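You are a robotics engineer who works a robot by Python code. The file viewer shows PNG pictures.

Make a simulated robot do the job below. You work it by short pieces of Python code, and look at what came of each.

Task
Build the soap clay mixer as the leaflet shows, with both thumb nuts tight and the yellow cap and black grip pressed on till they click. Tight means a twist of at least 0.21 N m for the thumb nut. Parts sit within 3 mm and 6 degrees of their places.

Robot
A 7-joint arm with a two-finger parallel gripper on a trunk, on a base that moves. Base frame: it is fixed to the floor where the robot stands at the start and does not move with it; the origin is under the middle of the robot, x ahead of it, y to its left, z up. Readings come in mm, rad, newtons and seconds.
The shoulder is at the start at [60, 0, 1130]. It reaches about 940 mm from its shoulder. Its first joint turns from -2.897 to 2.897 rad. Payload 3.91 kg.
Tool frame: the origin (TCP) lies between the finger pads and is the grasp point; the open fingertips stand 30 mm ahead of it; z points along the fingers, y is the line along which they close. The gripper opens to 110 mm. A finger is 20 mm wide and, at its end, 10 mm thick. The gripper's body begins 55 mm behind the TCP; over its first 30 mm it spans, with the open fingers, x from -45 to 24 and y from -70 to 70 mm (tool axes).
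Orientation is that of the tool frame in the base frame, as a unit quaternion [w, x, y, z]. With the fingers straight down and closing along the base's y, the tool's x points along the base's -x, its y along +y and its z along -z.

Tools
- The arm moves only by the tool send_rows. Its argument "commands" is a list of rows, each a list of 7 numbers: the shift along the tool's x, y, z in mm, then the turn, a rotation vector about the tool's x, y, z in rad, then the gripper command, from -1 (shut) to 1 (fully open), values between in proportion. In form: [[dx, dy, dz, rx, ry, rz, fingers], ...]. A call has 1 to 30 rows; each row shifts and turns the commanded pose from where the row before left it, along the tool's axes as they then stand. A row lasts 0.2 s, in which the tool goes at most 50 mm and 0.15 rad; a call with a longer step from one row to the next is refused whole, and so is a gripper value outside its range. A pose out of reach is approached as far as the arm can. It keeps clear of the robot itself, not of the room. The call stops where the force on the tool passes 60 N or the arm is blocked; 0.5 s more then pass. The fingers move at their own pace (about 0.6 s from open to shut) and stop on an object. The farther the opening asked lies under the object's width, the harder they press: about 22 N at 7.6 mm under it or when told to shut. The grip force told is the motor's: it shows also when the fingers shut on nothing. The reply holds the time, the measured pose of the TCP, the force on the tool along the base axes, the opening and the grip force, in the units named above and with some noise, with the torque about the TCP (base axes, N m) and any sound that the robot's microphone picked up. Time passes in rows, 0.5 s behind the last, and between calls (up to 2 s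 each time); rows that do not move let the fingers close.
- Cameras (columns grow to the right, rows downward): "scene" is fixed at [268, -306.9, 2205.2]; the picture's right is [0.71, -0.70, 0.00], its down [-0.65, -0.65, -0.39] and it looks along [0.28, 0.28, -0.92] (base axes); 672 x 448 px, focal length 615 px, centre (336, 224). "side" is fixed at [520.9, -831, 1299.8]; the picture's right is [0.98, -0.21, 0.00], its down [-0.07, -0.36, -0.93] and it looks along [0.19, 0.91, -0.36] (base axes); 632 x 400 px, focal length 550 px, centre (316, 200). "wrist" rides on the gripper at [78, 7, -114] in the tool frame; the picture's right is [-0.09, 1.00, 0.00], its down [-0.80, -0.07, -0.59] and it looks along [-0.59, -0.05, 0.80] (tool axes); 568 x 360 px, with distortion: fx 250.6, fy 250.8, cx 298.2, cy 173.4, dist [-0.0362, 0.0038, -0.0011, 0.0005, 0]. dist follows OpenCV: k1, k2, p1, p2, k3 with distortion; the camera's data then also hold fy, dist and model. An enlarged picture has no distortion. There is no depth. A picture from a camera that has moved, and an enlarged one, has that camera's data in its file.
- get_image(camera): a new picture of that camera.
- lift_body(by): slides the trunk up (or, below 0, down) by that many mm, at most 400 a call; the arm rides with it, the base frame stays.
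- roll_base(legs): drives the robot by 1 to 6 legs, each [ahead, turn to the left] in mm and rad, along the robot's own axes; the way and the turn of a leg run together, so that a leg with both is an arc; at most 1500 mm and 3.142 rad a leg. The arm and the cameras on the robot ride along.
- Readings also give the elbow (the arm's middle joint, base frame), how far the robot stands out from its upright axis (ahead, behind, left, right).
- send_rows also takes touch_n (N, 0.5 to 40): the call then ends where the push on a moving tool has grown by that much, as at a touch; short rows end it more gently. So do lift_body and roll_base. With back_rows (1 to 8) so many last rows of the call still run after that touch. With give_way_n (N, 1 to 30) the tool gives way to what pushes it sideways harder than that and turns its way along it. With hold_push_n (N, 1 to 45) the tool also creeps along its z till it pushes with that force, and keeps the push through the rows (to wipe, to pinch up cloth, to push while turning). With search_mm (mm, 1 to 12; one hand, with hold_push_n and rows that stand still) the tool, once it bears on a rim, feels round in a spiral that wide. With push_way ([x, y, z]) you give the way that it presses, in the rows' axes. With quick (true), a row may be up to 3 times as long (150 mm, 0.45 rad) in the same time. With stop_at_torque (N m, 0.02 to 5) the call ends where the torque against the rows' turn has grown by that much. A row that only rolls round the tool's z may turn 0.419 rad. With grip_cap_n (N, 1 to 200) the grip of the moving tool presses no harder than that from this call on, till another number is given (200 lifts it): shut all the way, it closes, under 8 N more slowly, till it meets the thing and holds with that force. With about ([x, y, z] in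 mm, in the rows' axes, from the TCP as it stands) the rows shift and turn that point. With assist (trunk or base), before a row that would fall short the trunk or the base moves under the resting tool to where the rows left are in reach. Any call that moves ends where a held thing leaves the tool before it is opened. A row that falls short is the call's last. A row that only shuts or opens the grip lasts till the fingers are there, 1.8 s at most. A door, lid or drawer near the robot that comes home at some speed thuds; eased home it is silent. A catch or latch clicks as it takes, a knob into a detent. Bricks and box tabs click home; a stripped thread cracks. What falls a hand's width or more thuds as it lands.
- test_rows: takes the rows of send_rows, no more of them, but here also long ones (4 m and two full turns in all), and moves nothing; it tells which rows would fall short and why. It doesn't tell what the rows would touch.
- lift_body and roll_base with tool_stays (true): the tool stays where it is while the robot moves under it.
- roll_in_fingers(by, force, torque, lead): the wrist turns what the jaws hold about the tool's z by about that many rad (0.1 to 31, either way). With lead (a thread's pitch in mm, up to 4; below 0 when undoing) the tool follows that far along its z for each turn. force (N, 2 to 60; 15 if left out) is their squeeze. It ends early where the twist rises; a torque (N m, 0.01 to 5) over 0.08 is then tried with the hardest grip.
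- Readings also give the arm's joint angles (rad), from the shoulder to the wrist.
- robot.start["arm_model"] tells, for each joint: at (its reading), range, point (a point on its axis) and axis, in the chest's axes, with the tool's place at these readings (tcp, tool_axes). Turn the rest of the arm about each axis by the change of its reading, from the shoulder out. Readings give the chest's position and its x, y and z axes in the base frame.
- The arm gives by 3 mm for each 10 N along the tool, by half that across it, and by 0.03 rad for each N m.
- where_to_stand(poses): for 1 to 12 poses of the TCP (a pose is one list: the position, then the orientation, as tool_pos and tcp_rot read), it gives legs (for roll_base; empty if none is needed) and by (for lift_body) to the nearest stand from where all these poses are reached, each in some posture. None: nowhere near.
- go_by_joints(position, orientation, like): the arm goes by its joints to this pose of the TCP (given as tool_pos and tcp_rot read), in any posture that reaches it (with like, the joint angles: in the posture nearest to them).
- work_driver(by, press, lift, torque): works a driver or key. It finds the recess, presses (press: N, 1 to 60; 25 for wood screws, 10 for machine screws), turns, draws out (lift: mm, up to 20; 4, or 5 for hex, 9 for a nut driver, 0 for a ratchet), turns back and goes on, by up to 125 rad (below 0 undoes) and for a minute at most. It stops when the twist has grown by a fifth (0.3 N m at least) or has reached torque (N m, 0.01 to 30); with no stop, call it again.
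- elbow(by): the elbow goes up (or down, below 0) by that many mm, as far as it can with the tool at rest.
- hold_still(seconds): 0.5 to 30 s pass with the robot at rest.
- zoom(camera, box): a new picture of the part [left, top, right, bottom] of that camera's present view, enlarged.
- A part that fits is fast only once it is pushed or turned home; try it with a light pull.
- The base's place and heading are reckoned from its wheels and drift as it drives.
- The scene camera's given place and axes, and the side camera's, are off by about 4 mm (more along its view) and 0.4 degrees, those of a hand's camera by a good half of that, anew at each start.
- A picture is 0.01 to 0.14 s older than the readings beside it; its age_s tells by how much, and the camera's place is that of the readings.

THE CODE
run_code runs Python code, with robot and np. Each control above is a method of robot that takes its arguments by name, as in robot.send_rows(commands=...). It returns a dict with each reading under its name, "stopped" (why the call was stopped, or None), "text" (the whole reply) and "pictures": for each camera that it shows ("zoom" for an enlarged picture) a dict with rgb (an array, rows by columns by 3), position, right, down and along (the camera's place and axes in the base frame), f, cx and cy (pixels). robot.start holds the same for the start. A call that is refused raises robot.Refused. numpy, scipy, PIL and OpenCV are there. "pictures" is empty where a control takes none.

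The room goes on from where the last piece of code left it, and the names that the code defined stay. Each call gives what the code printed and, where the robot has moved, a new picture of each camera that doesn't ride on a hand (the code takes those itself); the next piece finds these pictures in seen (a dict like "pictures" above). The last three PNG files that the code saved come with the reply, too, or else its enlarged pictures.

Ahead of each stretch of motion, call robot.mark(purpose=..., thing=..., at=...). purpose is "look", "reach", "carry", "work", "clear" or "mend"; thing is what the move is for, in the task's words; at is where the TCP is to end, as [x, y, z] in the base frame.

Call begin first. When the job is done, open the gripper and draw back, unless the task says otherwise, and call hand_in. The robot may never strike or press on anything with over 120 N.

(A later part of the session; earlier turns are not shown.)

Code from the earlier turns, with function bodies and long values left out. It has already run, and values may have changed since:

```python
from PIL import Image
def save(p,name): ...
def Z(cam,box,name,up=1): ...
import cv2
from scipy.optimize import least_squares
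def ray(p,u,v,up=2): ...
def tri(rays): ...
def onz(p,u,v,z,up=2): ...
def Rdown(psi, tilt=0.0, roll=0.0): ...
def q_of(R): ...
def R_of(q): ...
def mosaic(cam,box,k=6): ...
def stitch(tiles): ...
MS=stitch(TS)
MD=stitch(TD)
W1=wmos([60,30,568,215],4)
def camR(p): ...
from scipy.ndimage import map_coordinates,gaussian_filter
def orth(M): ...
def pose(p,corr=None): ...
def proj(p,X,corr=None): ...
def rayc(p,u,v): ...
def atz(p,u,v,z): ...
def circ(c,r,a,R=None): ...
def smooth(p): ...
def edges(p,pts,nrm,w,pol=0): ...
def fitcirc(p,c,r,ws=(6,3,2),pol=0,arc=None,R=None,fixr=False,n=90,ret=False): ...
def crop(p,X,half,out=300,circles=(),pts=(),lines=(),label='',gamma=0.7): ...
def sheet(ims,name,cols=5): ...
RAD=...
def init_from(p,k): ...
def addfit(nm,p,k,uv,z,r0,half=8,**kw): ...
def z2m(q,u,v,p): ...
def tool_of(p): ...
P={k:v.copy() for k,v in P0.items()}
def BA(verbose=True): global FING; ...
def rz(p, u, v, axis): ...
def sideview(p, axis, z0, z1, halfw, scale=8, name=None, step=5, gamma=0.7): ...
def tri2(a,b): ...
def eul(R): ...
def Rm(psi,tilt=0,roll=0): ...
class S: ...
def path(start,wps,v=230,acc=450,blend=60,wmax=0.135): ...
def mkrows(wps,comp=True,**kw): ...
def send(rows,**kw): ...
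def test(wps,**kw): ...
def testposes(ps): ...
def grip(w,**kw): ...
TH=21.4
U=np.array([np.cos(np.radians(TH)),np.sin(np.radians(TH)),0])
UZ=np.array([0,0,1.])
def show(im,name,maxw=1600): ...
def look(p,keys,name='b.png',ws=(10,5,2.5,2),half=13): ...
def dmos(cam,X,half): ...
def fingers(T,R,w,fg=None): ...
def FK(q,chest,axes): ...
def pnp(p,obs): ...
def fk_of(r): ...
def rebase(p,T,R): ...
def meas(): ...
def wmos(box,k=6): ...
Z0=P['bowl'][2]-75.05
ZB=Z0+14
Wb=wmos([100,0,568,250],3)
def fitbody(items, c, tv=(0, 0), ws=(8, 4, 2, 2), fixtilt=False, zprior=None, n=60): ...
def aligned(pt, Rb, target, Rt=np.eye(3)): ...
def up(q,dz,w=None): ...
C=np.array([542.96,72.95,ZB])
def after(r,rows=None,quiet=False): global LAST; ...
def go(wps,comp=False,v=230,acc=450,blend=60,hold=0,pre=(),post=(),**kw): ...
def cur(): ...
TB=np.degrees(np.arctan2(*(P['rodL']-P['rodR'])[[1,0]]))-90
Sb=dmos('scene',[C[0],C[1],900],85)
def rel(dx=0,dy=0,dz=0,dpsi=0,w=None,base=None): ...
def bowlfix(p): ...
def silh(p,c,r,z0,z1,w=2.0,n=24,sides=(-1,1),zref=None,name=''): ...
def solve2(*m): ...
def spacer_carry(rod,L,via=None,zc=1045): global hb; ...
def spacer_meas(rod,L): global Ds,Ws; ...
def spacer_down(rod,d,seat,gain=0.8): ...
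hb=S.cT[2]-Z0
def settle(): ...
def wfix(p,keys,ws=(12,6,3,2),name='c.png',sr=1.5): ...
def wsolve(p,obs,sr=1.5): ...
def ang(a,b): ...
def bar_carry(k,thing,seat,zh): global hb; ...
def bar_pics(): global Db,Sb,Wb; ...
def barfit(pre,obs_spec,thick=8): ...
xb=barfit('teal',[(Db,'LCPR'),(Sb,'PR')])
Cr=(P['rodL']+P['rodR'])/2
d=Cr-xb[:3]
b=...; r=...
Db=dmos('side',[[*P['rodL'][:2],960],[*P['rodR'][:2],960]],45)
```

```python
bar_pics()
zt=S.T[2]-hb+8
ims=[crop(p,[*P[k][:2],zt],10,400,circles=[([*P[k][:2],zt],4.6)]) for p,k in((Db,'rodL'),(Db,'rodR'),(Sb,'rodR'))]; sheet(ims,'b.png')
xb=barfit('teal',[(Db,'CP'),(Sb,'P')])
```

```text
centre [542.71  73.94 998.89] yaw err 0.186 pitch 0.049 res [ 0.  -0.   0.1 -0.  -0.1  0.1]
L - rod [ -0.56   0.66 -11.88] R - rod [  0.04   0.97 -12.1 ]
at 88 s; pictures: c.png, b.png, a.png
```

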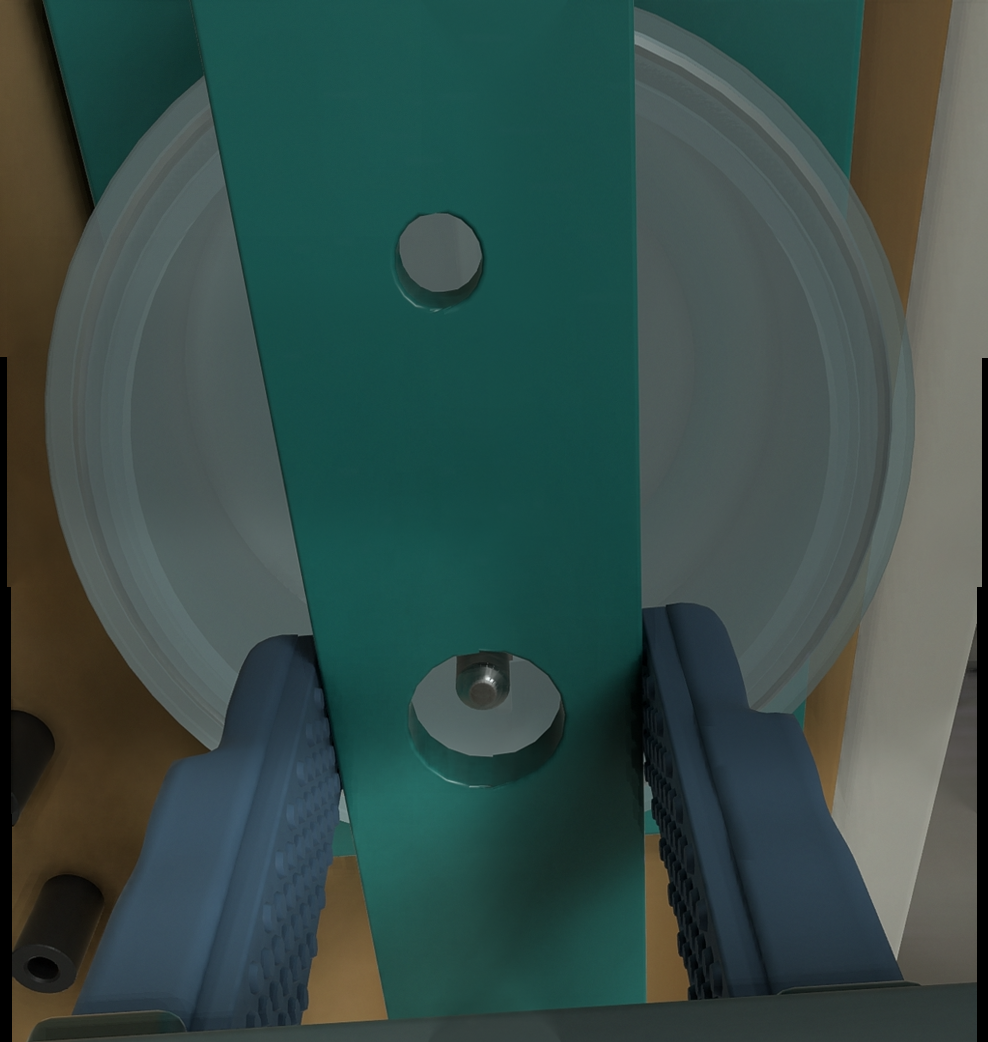

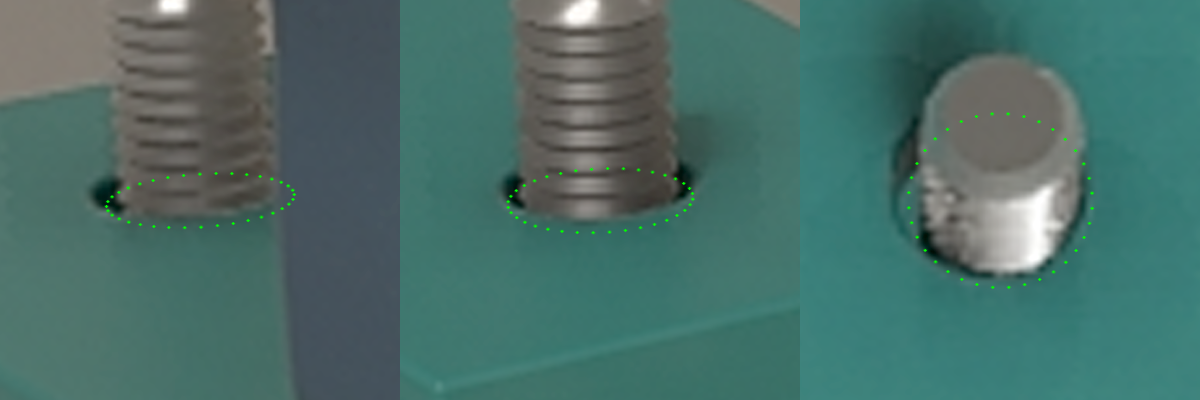

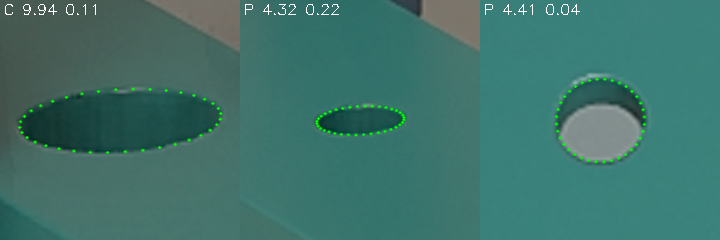

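```python
b=rel(0.3,-0.7,0,-0.1); b2=list(b); b2[2]=ZB+94+hb
send(mkrows([b],comp=False,v=20,acc=100)[0])
r=go([up(b2,-2.5)],v=25,acc=100,touch_n=8); print(S.T[2]-b2[2])
Db=dmos('side',[[*P['rodL'][:2],960],[*P['rodR'][:2],960]],45); show(np.array(Image.fromarray(Db['rgb']).resize((Db['rgb'].shape[1]*2,Db['rgb'].shape[0]*2),Image.LANCZOS)),'a.png')
```

```text
t88.3 at [ 542.41   73.43 1015.95] [112.89   0.09  -0.09] | off [-0.67  0.51 -0.57] [ 0.04  0.11 -0.  ] | read-fk [-0.21 -0.23  0.65] | F [1.1, 0.0, -1.8] M [0.0, -0.03, 0.0] w 39.9 22.4 | None []
t90.9 at [543.21  72.92 966.49] [112.8    0.05  -0.01] | off [0.12 0.   2.21] [ 0.03  0.03 -0.09] | read-fk [-0.61 -0.32 -0.19] | F [-0.3, -0.2, 5.8] M [0.02, 0.11, -0.02] w 39.9 21.7 | None []
-0.28700657280342057
at 91 s; pictures: scene, side, a.png
```

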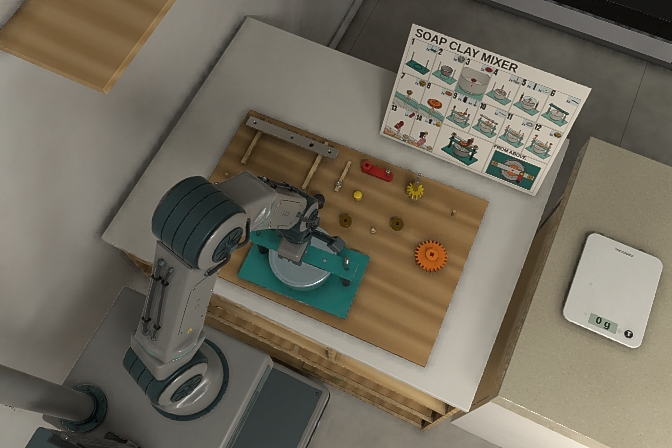

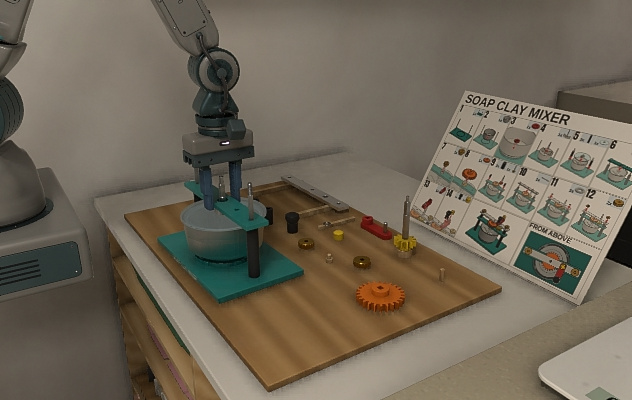

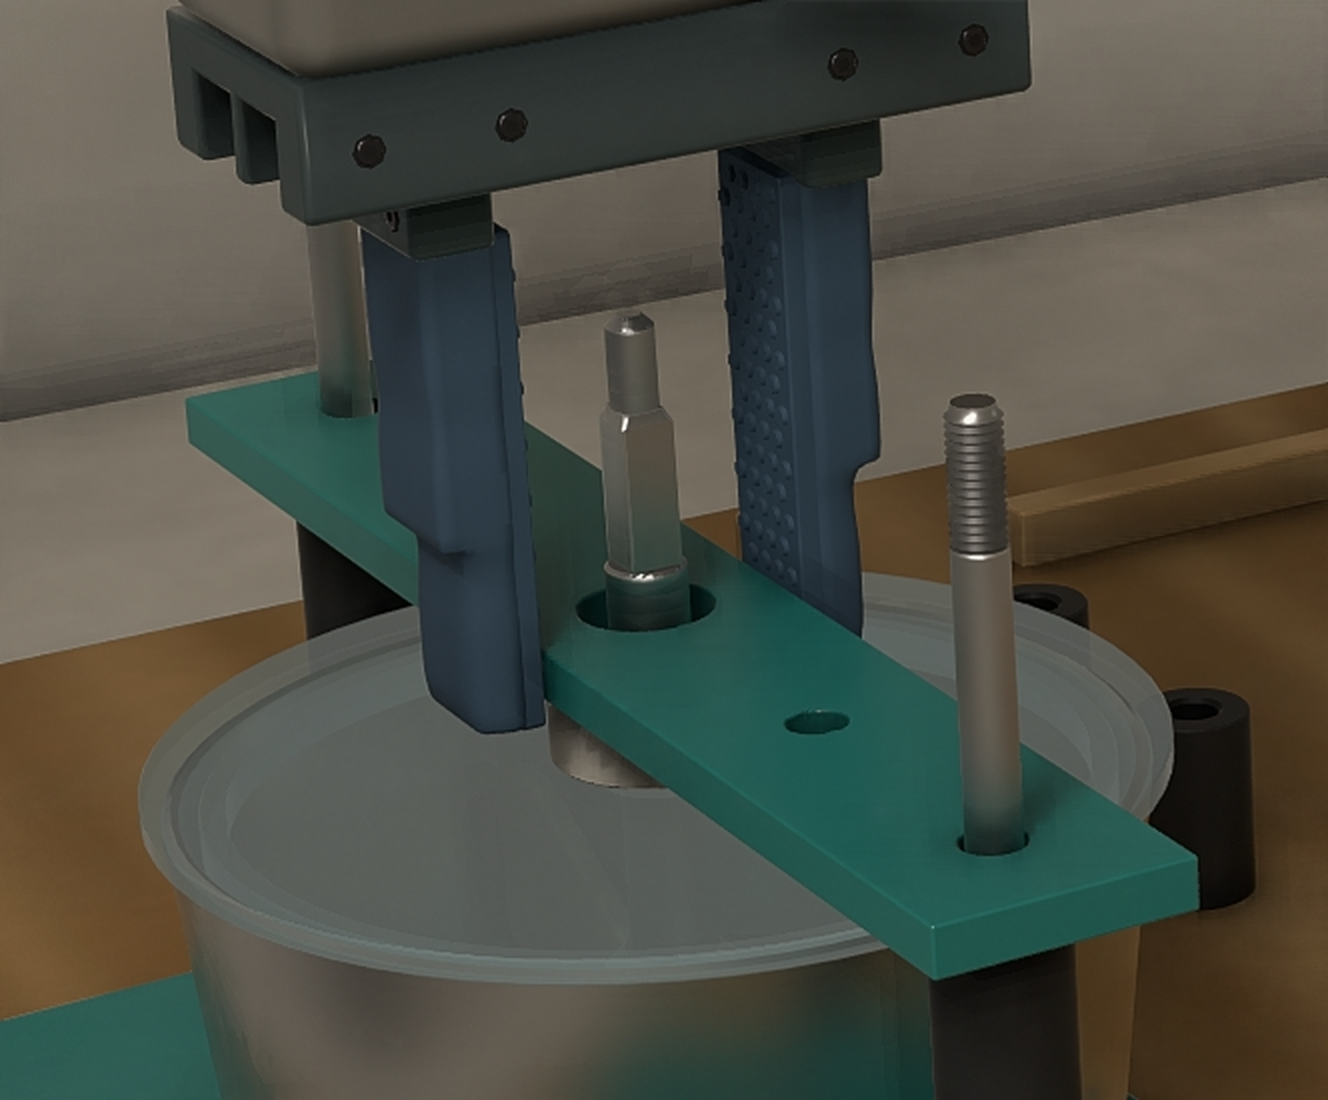

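```python
robot.mark(purpose='clear',thing='teal bar',at=[543,73,1055])
send([[0,0,-1.5,0,0,0,S.w/55-1],[0,0,0,0,0,0,52/55-1],[0,0,0,0,0,0,52/55-1]])
pl=P['bush']; Gs=[pl[0],pl[1],Z0+9+30,TB,0,0,40]; print(pl)
robot.mark(purpose='reach',thing='bushing',at=[float(x) for x in Gs[:3]])
r=go([rel(dz=90),[pl[0]+5,pl[1]-30,1045,TB+20,0,0,42],up(Gs,90,40),Gs],blend=[28,60,40],hold=2)
Ws=wmos([150,60,450,215],4); wfix(Ws,['bush','short1']); 
Ds=dmos('side',pl,50)
sheet([crop(p,pl,45,600,circles=[(pl,6.3)],lines=fingers(S.tT,S.tR,r['grip_width'])) for p in(Ds,Ws)],'b.png')
Sb=dmos('scene',[[*P['rodL'][:2],960],[*P['rodR'][:2],960]],40); Db=dmos('side',[[*P['rodL'][:2],960],[*P['rodR'][:2],960]],45); show(Sb['rgb'],'a.png')
```

```text
t91.8 at [543.15  72.9  965.22] [112.9    0.07  -0.14] | off [ 0.07 -0.01 -0.56] [0.   0.15 0.01] | read-fk [-2.05  1.2  -0.22] | F [0.0, 0.6, 0.1] M [0.03, -0.02, -0.01] w 51.5 0.0 | None ['mean force: [0.25, 0.02, 0.02]']
[583.13 263.15 848.89]
t95.9 at [581.97 262.99 871.45] [23.29  0.07 -0.15] | off [-1.15 -0.16 -0.29] [ 0.17 -0.01  0.07] | read-fk [-0.57 -0.69 -0.25] | F [-0.3, 0.6, 0.0] M [0.01, 0.03, -0.01] w 39.9 0.0 | None ['mean force: [0.2, -0.69, 0.08]']
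['bush', 'short1'] true-fk [0.21 0.37 1.12] rot mrad [ 0.1  -0.08 -0.13] res 0.39 | true [582.19 263.36 872.57] [23.28  0.08 -0.16] true-cmd [-0.66  0.25  0.9 ]
at 96 s; pictures: scene, side, c.png, b.png, a.png
```

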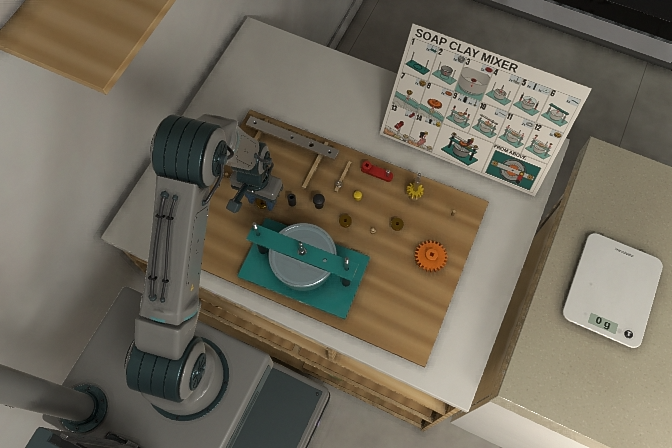

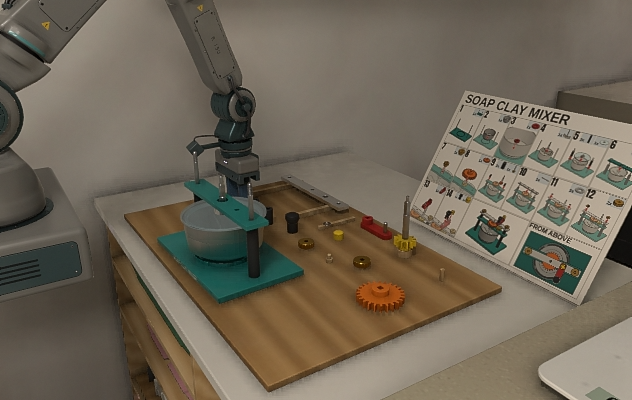

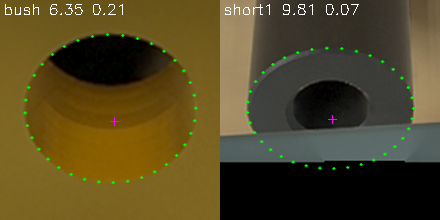

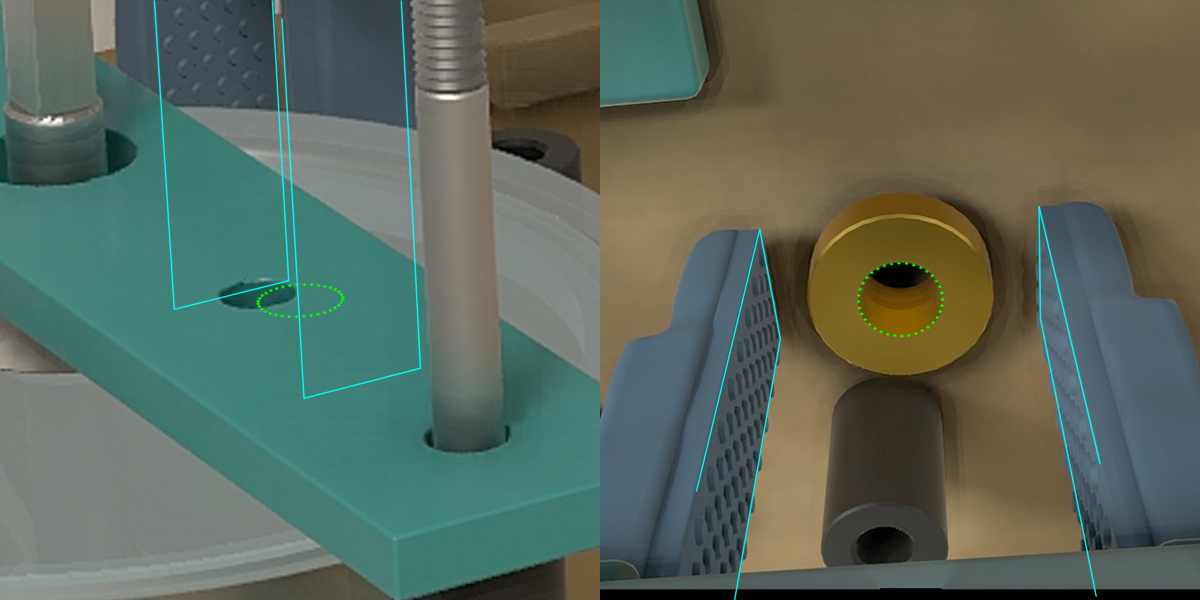

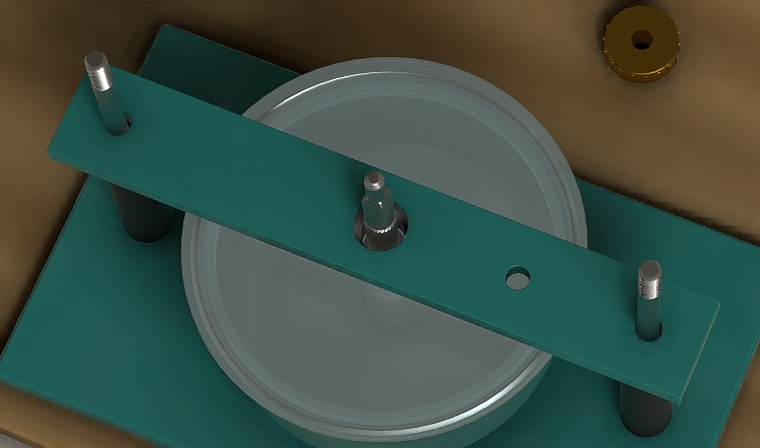

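```python
def tri_circ(pics,c0,r0,ws=(5,3,2,1.5),arcs=None,ims=None,half=10,label=''):
    rays=[]
    for i,p in enumerate(pics):
        arc=None if arcs is None else arcs[i]
        c,r_,e=fitcirc(p,c0,r0,ws=ws[:2],fixr=True,arc=arc); c,r_,e=fitcirc(p,c,r_,ws=ws[2:],arc=arc,fixr=arc is not None); rays.append(rayc(p,*proj(p,c)))
        if ims is not None: ims.append(crop(p,c,half,240,circles=[(c,r_)],label=f'{label} {r_:.2f} {e:.2f}'))
    x,e=tri(rays); print(label,x,np.round(e,2)); return x
ims=[]; LV=np.array([np.cos(np.radians(TB+90)),np.sin(np.radians(TB+90)),0]); NV=np.array([LV[1],-LV[0],0])
hC=tri_circ([Sb,Db],[Cr[0],Cr[1],948.7],9.9,arcs=[(150,400),(150,390)],ims=ims,half=13,label='holeC')
hP=tri_circ([Sb,Db],np.array([Cr[0],Cr[1],948.7])-54*LV,4.3,ims=ims,label='holeP')
for k in('rodL','rodR'): print(tri_circ([Sb,Db],P[k],2.95,ws=(2,2,1.5,1.5),ims=ims,half=7,label=k)-P[k])
top=tri_circ([Sb,Db],[543.5,73,993.8],1.9,ws=(2,2,1.5,1.5),ims=ims,half=7,label='top')
sheet(ims,'a.png',6)
a=silh(Db,[543.5,73,0],3.6,983,990,name='pin');b_=silh(Db,[543.5,73,0],6,946,953,name='shaft');c_=silh(Sb,[543.5,73,0],3.6,982,990,name='pin')
```

```text
holeC [543.09  72.43 948.81] [0.12 0.12]
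holeP [564.28  22.83 948.74] [0. 0.]
rodL [ 501.57  169.83 1010.77] [0.08 0.08]
[ 0.01  0.2  -0.1 ]
rodR [ 584.3   -23.28 1010.93] [0.04 0.04]
[-0.07  0.12  0.03]
top [543.7   73.1  993.68] [0. 0.]
pin side off 0.12 slope/100 0.06 r 3.54 inl 1.00 dir [ 1.   -0.03]
shaft side off 0.08 slope/100 0.54 r 6.03 inl 0.92 dir [ 1.   -0.03]
pin scene off -0.92 slope/100 -0.06 r 2.61 inl 0.92 dir [ 0.82 -0.58]
at 96 s; pictures: a.png
```

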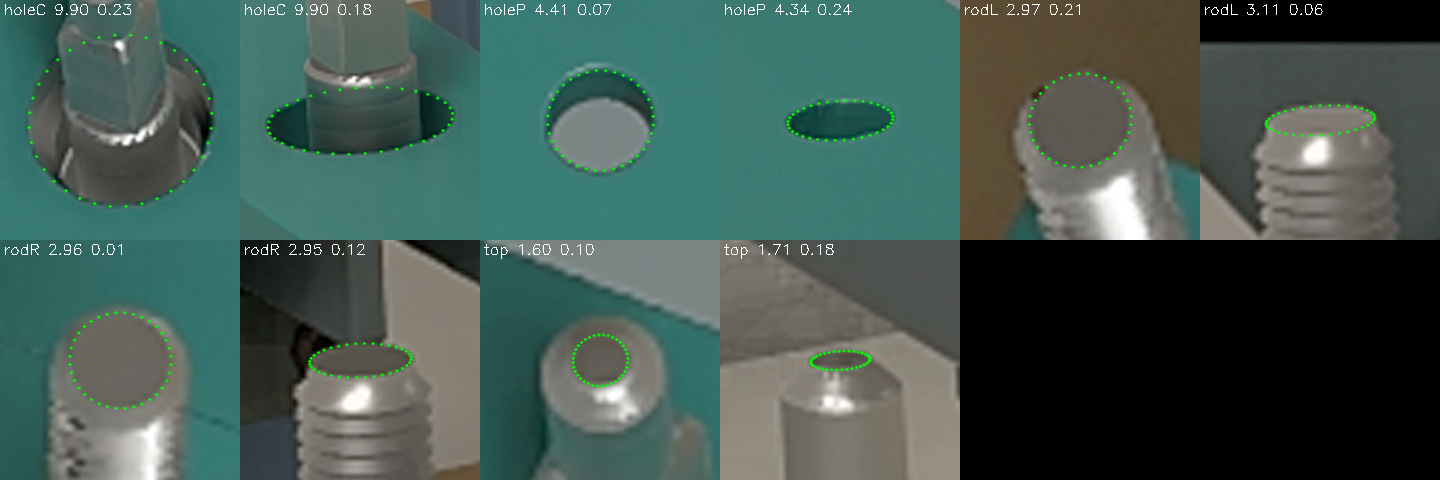

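```python
RAD.update(rodL=2.95,rodR=2.95,holeP=4.35,top=1.65); P['holeP']=hP; P['top']=top
grip(0); hb=S.cT[2]-Z0; o=[TB,0,0,0]; aim=np.array([543.45,72.85,0])
robot.mark(purpose='carry',thing='bushing',at=[543.4,72.8,float(940.8+hb)])
r=go([rel(dz=1030+hb-S.cT[2]),[aim[0]+45,aim[1]+60,1030+hb]+o,[aim[0]-.5,aim[1],1025+hb]+o,[aim[0]-.5,aim[1],985+hb]+o],blend=[70,40,18],hold=2)
Wb=wmos([90,60,510,215],4); show(Wb['rgb'],'a.png'); wfix(Wb,['rodL','rodR','holeP'])
Db=dmos('side',[aim[0],aim[1],985],45)
cbu,_=fitbody([(Wb,6.33,0,(100,300)),(Wb,13.7,0,(-40,90)),(Db,13.7,0,(100,250)),(Db,9.5,-16,(180,300))],S.tT-(hb-16+0.8)*UZ+0.8*U,fixtilt=True,ws=(4,3,2,2)); print(cbu-aim)
sheet([crop(p,cbu-8*UZ,25,600,circles=[(cbu,6.33),(cbu,13.7),(cbu-16*UZ,9.5),(top,1.65)]) for p in(Db,Wb)],'b.png')
```

```text
t96.5 at [581.62 263.71 871.4 ] [23.4   0.07 -0.15] | off [-1.22  0.6  -0.27] [ 0.14 -0.    0.16] | read-fk [-0.22 -1.41 -0.4 ] | F [-0.9, 0.4, 0.5] M [0.01, 0.01, 0.0] w 26.6 21.8 | None ['mean force: [-0.07, -0.13, 0.14]']
t99.4 at [ 543.84   72.94 1023.7 ] [23.22 -0.18 -0.06] | off [ 0.89  0.09 -0.16] [-0.02  0.19 -0.01] | read-fk [-0.84  0.66  1.3 ] | F [0.1, -0.1, -1.1] M [0.01, 0.0, 0.01] w 26.6 22.0 | None ['mean force: [0.76, 0.38, -0.72]']
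['rodL', 'rodR', 'holeP'] true-fk [-0.01  0.42  0.98] rot mrad [-0.71 -0.33  1.57] res 0.71 | true [ 543.83   73.36 1024.68] [23.31 -0.18 -0.02] true-cmd [0.66 0.49 0.86]
body [ 544.34   73.59 1001.41] tilt deg [0. 0.] err [0.25, 0.12, 0.52, 0.21]
[   0.89    0.74 1001.41]
at 99 s; pictures: scene, side, a.png, c.png, b.png
```

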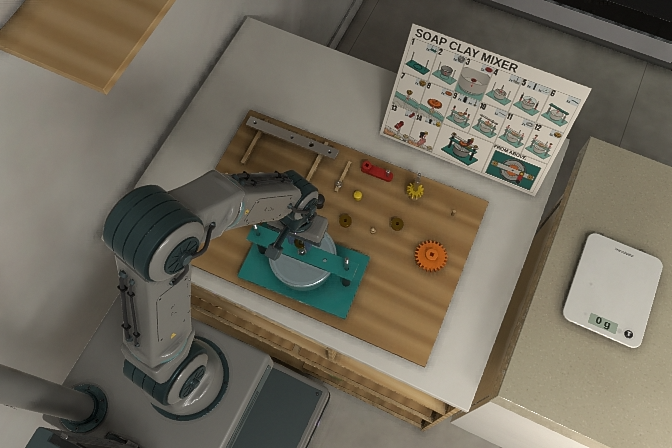

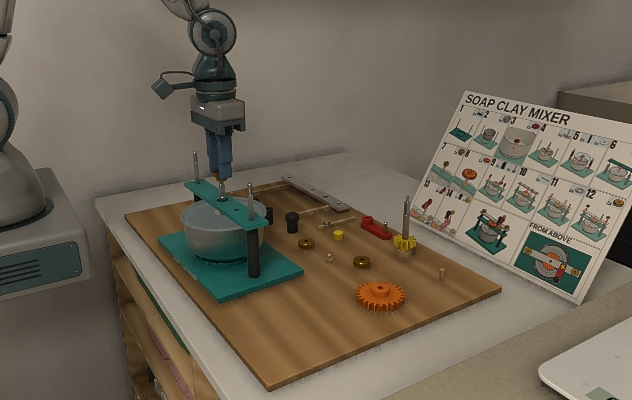

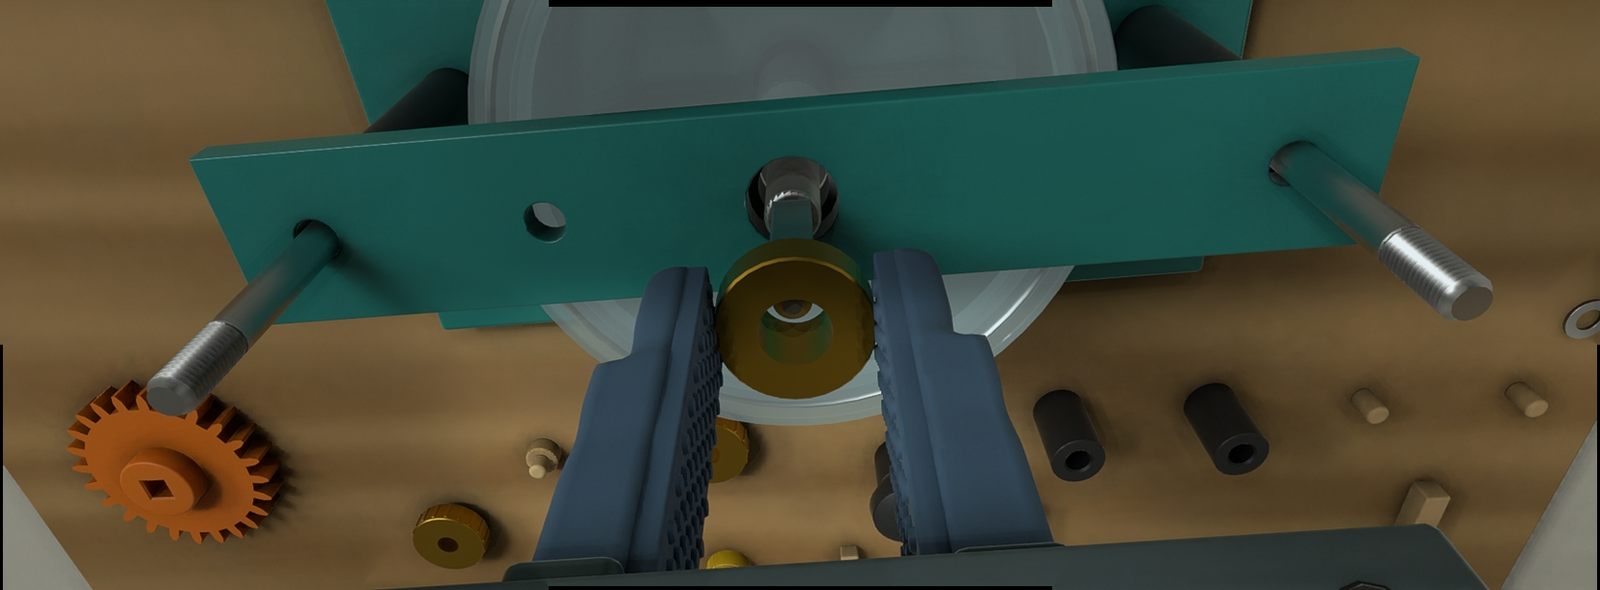

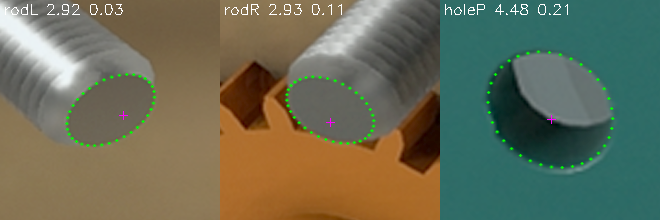

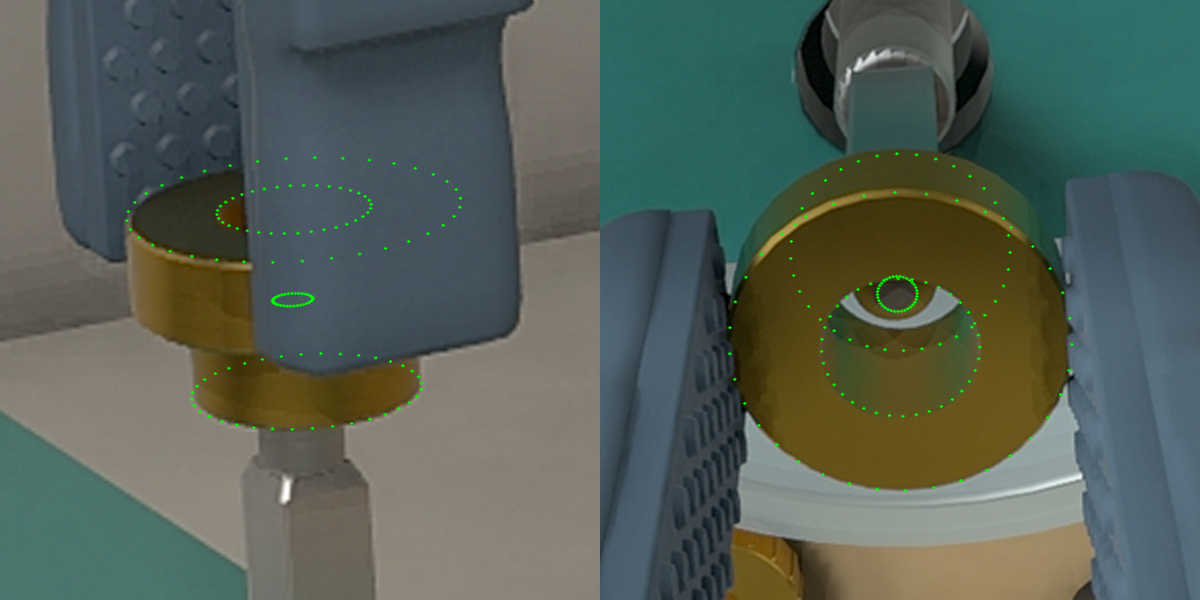

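```python
b=rel(-0.6,-0.5,956.8-cbu[2]+0.4)
r=go([up(b,40),up(b,-2.5)],v=22,acc=150,blend=2,touch_n=6); print(S.T[2]-b[2])
Db=dmos('side',[aim[0],aim[1],965],45); Wb=wmos([240,100,350,200],6)
sheet([crop(p,[aim[0],aim[1],960],25,600) for p in(Db,Wb)],'b.png')
```

```text
t102.7 at [542.11  72.09 979.32] [23.2  -0.2  -0.06] | off [-0.46 -0.28  0.  ] [-0.02  0.17 -0.02] | read-fk [-0.01 -0.49 -0.32] | F [0.3, -0.8, 0.1] M [0.0, 0.02, 0.03] w 26.6 21.8 | stopped in row 12: the force on the tool changed by as much as was asked; the commanded pose now lies on the row's line, as far along as the tool got []
-0.28885099808564974
at 103 s; pictures: scene, side, b.png
```

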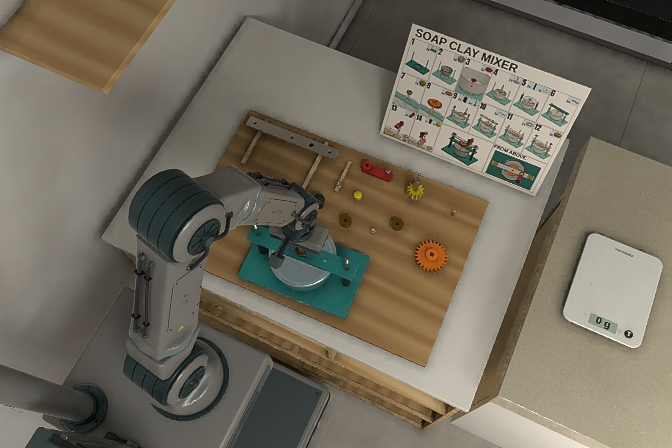

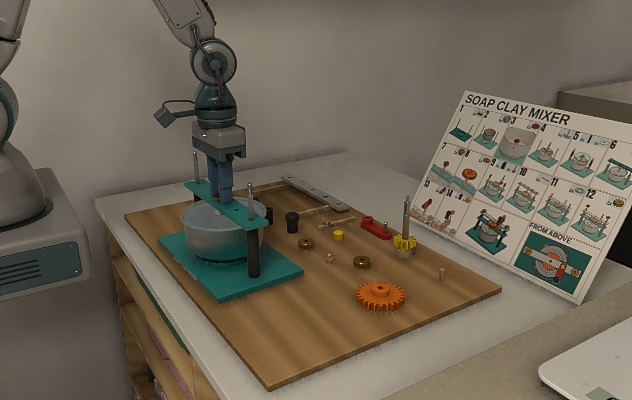

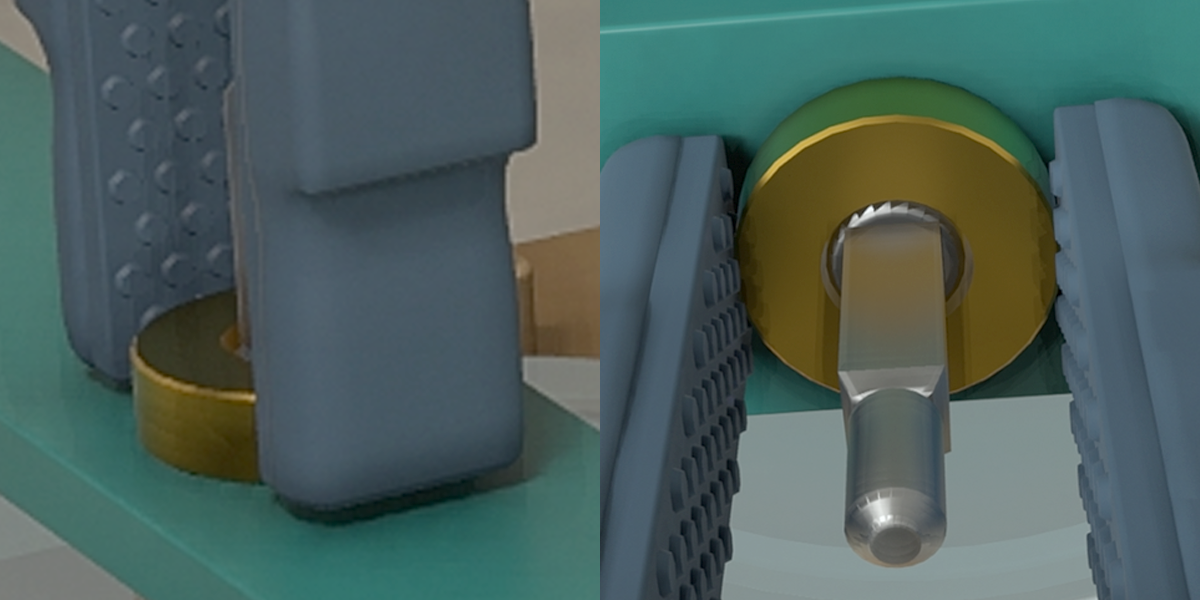

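```python
def topview(p,c,half,scale=10,yaw=None,gamma=0.7,sq=None,sqa=0,circles=(),label=''):
    # rectified plane z=c[2]; picture up = direction yaw, picture left = yaw+90
    yaw=TB if yaw is None else yaw; n=np.array([np.cos(np.radians(yaw)),np.sin(np.radians(yaw)),0]); l=np.array([-n[1],n[0],0])
    t=(np.arange(int(2*half*scale))+.5)/scale-half; X=np.asarray(c)-t[None,:,None]*l-t[:,None,None]*n; Q=proj(p,X).astype(np.float32)
    im=cv2.remap(p['rgb'],Q[...,0],Q[...,1],cv2.INTER_CUBIC); im=(255*(im/255.)**gamma).astype(np.uint8); m=half*scale-.5
    if sq:
        a=np.radians(sqa+45+90*np.arange(4)); pts=np.stack([m-np.sin(a)*sq*2**.5*scale,m-np.cos(a)*sq*2**.5*scale],-1); cv2.polylines(im,[(pts*16).astype(np.int32)],True,(0,255,255),1,cv2.LINE_AA,4)
    for r_ in circles: cv2.circle(im,(int(m*16),int(m*16)),int(r_*scale*16),(0,255,0),1,cv2.LINE_AA,4)
    cv2.drawMarker(im,(int(m),int(m)),(255,0,255),cv2.MARKER_CROSS,9,1); cv2.putText(im,label,(3,14),0,0.5,(255,255,255),1); return im
def toothphase(p,c,r,N,fn,arc=(0,360)):
    a=np.radians(np.arange(arc[0],arc[1],0.25)); Q=proj(p,circ(c,r,a)); g=smooth(p); I=np.stack([map_coordinates(g[...,j],[Q[:,1],Q[:,0]],order=1) for j in range(3)],-1)
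    v=fn(I); v=v-v.mean(); z=(v*np.exp(1j*N*a)).mean(); return np.degrees(np.angle(z))/N,abs(z)
cg,_=fitbody([(MS,13.7,0,(-40,140)),(MD,13.7,0,(0,180)),(W1,13.7,0,(-90,90))],P['gear'],fixtilt=True,ws=(3,2,2)); P['gear']=cg
ck,_=fitbody([(MS,11.2,0,(-40,140)),(MD,11.2,0,(0,180))],P['crankH'],fixtilt=True,ws=(3,2,2)); P['crankH']=ck
ims=[topview(MS,cg,14,18,TH,sq=4.4,label='gear sq'),topview(MS,cg-10*UZ,42,6,TH,circles=[39,32],label='gear teeth'),topview(MS,[*P['pinion'][:2],866.7],25.2,10,TH,circles=[21],label='pinion'),
     topview(MD,cg,14,18,TH,sq=4.4),topview(MS,ck,14,18,TH,sq=4.4,label='crank'),topview(MD,ck,14,18,TH,sq=4.4)]
sheet(ims,'a.png',3)
for r_ in(36,37,38): print('gear tooth at',toothphase(MS,cg-10*UZ,r_,24,lambda I:I[:,0],(-60,120))[0]-TH+30, toothphase(MD,cg-10*UZ,r_,24,lambda I:I[:,0]-I[:,2],(0,180))[0]-TH+30)
for r_ in(18,19,20): print('pinion tooth at',toothphase(MS,[*P['pinion'][:2],866.7],r_,12,lambda I:I[:,1],(60,360))[0]-TH+30,toothphase(MD,[*P['pinion'][:2],866.7],r_,12,lambda I:I[:,1],(120,390))[0]-TH+30)
print(ang(P['crankH'],P['crankP'])-90,np.linalg.norm((P['crankH']-P['crankP'])[:2]))
sheet([topview(Sb,[543.6,73,900],70,5,label='paddle blades',gamma=1),topview(Wb,[543.2,72.6,977.5],14,25,sq=4.1,label='square')],'b.png')
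```

```text
body [ 773.23 -118.37  854.88] tilt deg [0. 0.] err [0.1, 0.15, 0.33]
body [834.75 152.26 854.57] tilt deg [0. 0.] err [0.19, 0.22]
gear tooth at 7.084227875156092 7.11590677656422
gear tooth at 7.046399593748134 7.153089021484558
gear tooth at 7.002174102938561 7.192125443861386
pinion tooth at 1.141287411002029 0.030364248635915914
pinion tooth at 1.3225389997288168 -0.0973661276769775
pinion tooth at 1.3295519268178708 -0.0343469887831489
21.31691118506062 56.05250767108925
at 103 s; pictures: a.png, b.png
```

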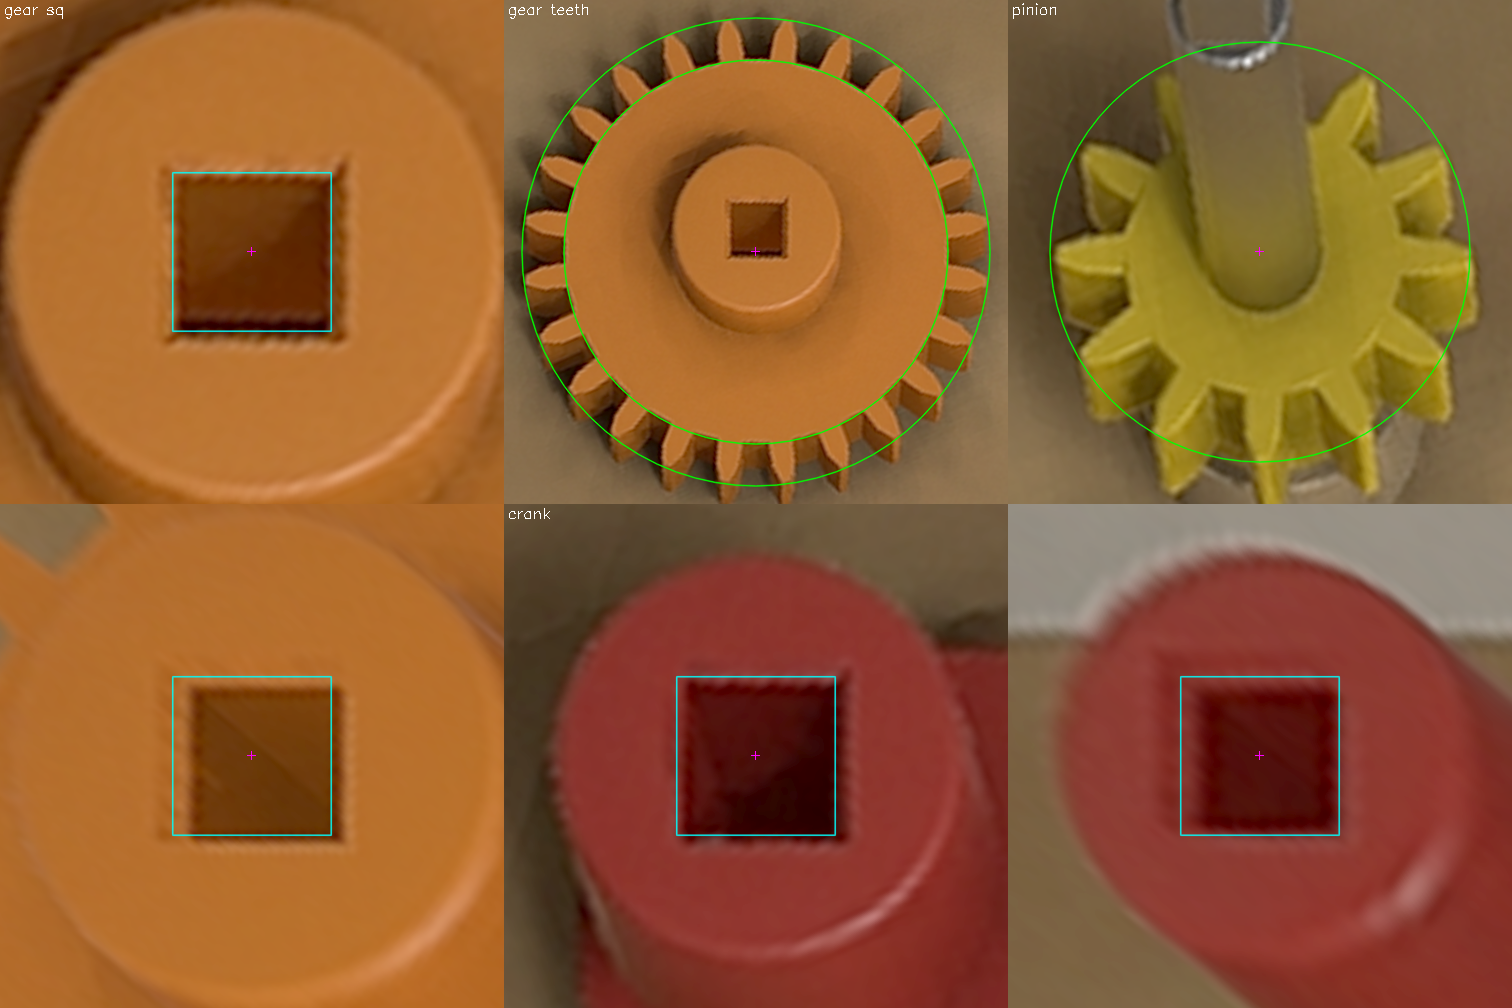

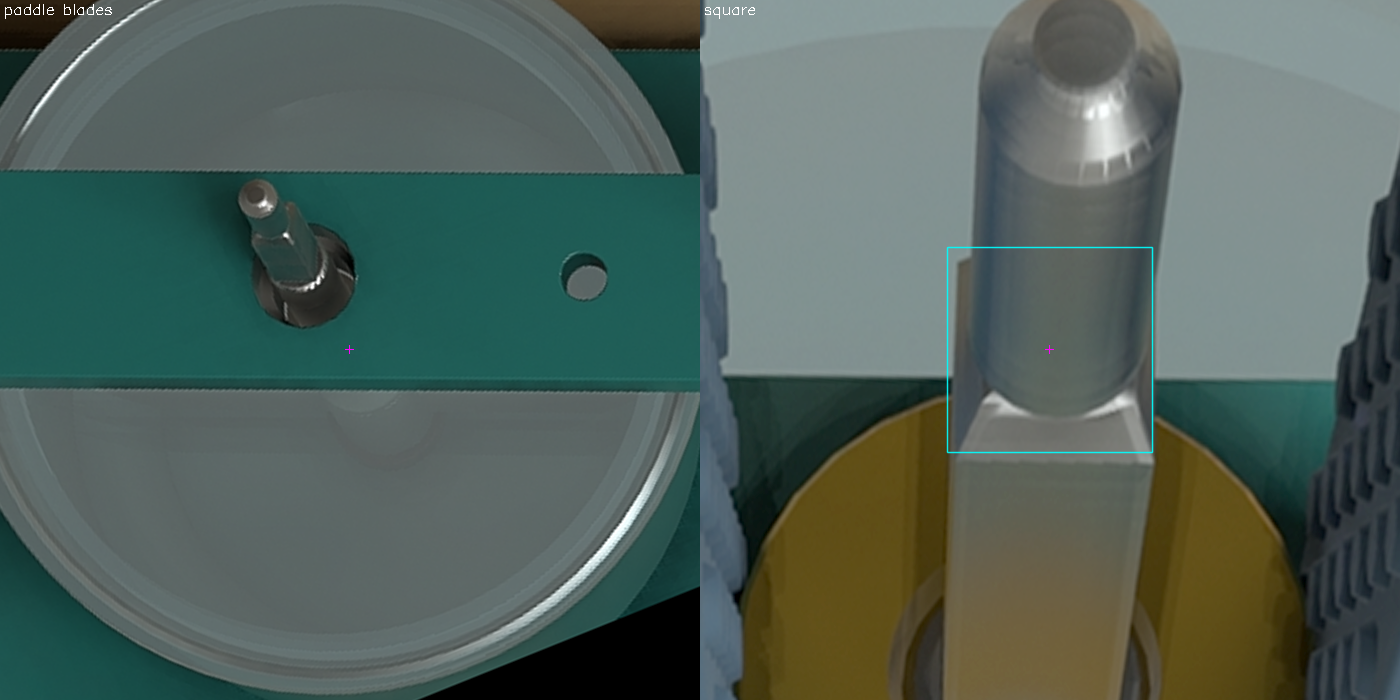

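```python
robot.mark(purpose='clear',thing='bushing',at=[543,73,1055])
grip(40)
pl=P['gear']-0.3*LV-0.15*NV; Gs=[pl[0],pl[1],pl[2]-8.7+30,21.0,0,0,40]
robot.mark(purpose='reach',thing='large gear',at=[float(x) for x in Gs[:3]])
r=go([rel(dz=70),up(Gs,130,40),Gs],blend=[26,70],hold=2)
Ws=wmos([200,60,400,215],5); Ds=dmos('side',pl,50)
cg2,_=fitbody([(Ws,13.7,0,(-50,95))],pl,fixtilt=True,zprior=pl[2],ws=(5,3,2)); print('in tool',S.R.T@(cg2-S.T))
sheet([crop(p,pl,45,600,circles=[(pl,13.7)],lines=fingers(S.T,S.R,r['grip_width'])) for p in(Ds,Ws)],'b.png')
```

```text
t103.2 at [541.81  72.04 978.73] [23.2  -0.32 -0.09] | off [-0.64 -0.27 -0.6 ] [-0.04  0.25 -0.02] | read-fk [ 0.29 -0.34  0.17] | F [-0.6, -0.8, -0.4] M [-0.01, 0.02, -0.03] w 39.8 0.1 | None ['mean force: [0.04, -0.07, -0.02]']
t106.3 at [ 772.72 -119.28  876.11] [21.12 -0.    0.14] | off [-0.48 -0.58 -0.07] [-0.14 -0.05  0.12] | read-fk [-1.42  0.88  1.19] | F [0.0, -0.4, 0.3] M [0.01, 0.03, 0.0] w 39.8 0.0 | None ['mean force: [-0.07, -0.15, -0.39]']
body [ 771.86 -119.1   854.89] tilt deg [0. 0.] err [0.06]
in tool [ 0.74  0.53 21.22]
at 106 s; pictures: scene, side, b.png
```

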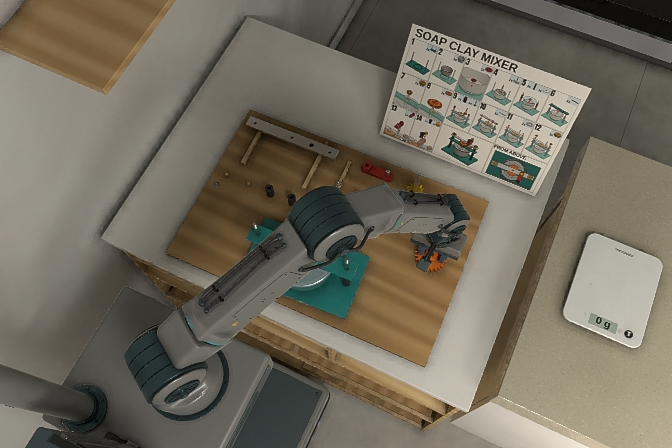

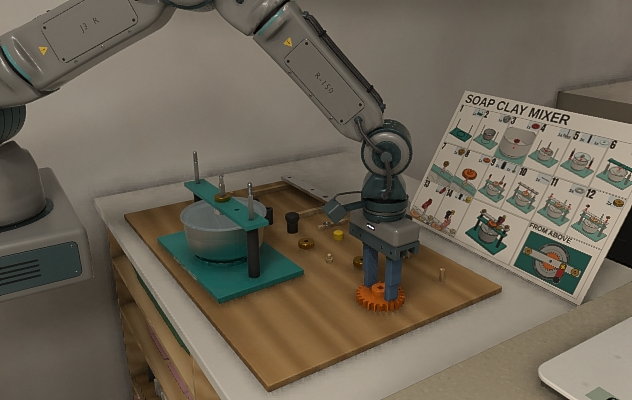

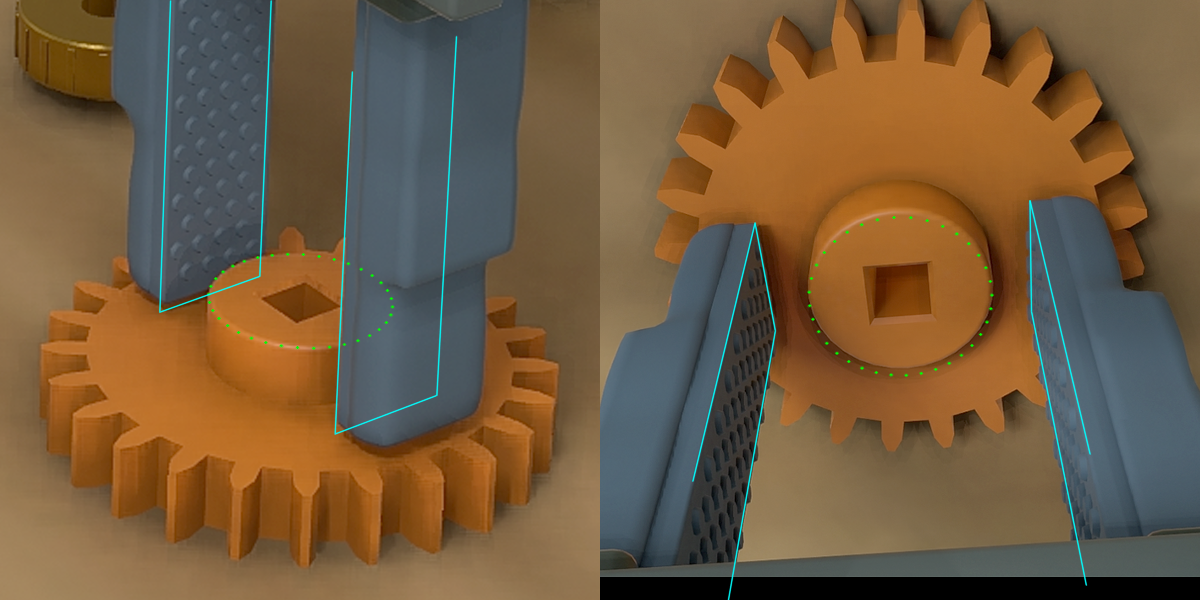

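```python
BIAS=np.array([0.25,0.35,0.85])
def fk_of(r):
    T,R=FK(r['joint angles'],r['chest position'],r['chest axes']); return T+BIAS,orth(R)
S.cT=S.cT+BIAS
grip(0); hb=S.cT[2]-Z0; o=[TB,0,0,0]; aim=np.array([543.15,72.55,0])
robot.mark(purpose='carry',thing='large gear',at=[543.1,72.5,float(956.8+hb)])
r=go([rel(dz=1030+hb-S.cT[2]),[aim[0]+50,aim[1],1032+hb]+o,[aim[0],aim[1],1028+hb]+o,[aim[0],aim[1],998+hb]+o],blend=[110,40,16],hold=2)
Wg=wmos([90,40,510,215],4); show(Wg['rgb'],'a.png'); wfix(Wg,['rodL','rodR','holeP'])
Dg=dmos('side',[aim[0],aim[1],990],55)
cg2,_=fitbody([(Wg,13.7,0,(-50,95)),(Dg,13.7,0,(100,250))],S.tT-(hb-22)*UZ,fixtilt=True,ws=(4,3,2,2)); print(cg2-aim)
print('tooth',toothphase(Wg,cg2-10*UZ,36.5,24,lambda I:I[:,0]-I[:,2],(143,263))[0]-TB+30)
a=silh(Dg,aim,6,957.5,958,name='x');silh(Dg,aim,14,949,954,name='bushing')
sheet([crop(Dg,cg2-25*UZ,45,600,circles=[(cg2,13.7),([aim[0],aim[1],956.8],14)]),topview(Wg,cg2,15,20,sq=5)],'b.png')
```

```text
t106.9 at [ 773.34 -117.72  876.96] [21.13  0.    0.14] | off [-0.    0.78 -0.05] [-0.11 -0.04  0.1 ] | read-fk [-1.94 -0.38  0.54] | F [0.4, 0.7, 0.3] M [-0.05, 0.04, -0.02] w 27.0 22.2 | None ['mean force: [-0.08, 0.08, 0.55]']
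t110.3 at [ 542.3    72.74 1041.88] [23.11 -0.06 -0.19] | off [-0.85  0.19 -0.38] [ 0.15  0.13 -0.11] | read-fk [-0.5  -1.04 -0.28] | F [0.7, 0.3, -1.4] M [0.04, 0.02, 0.0] w 27.0 22.2 | None ['mean force: [0.02, -0.01, -0.82]']
['rodL', 'rodR', 'holeP'] true-fk [0.26 0.15 0.34] rot mrad [-0.31 -0.55  1.  ] res 0.52 | true [ 542.56   72.89 1042.21] [23.16 -0.03 -0.16] true-cmd [-0.38  0.29  0.05]
body [ 542.54   72.94 1019.81] tilt deg [0. 0.] err [0.09, 0.02]
[  -0.61    0.39 1019.81]
tooth 7.482474467086487
x side off 0.65 slope/100 -0.39 r 5.62 inl 1.00 dir [ 1.   -0.03]
bushing side off 0.25 slope/100 1.37 r 13.92 inl 0.68 dir [ 1.   -0.03]
at 110 s; pictures: scene, side, a.png, c.png, b.png
```

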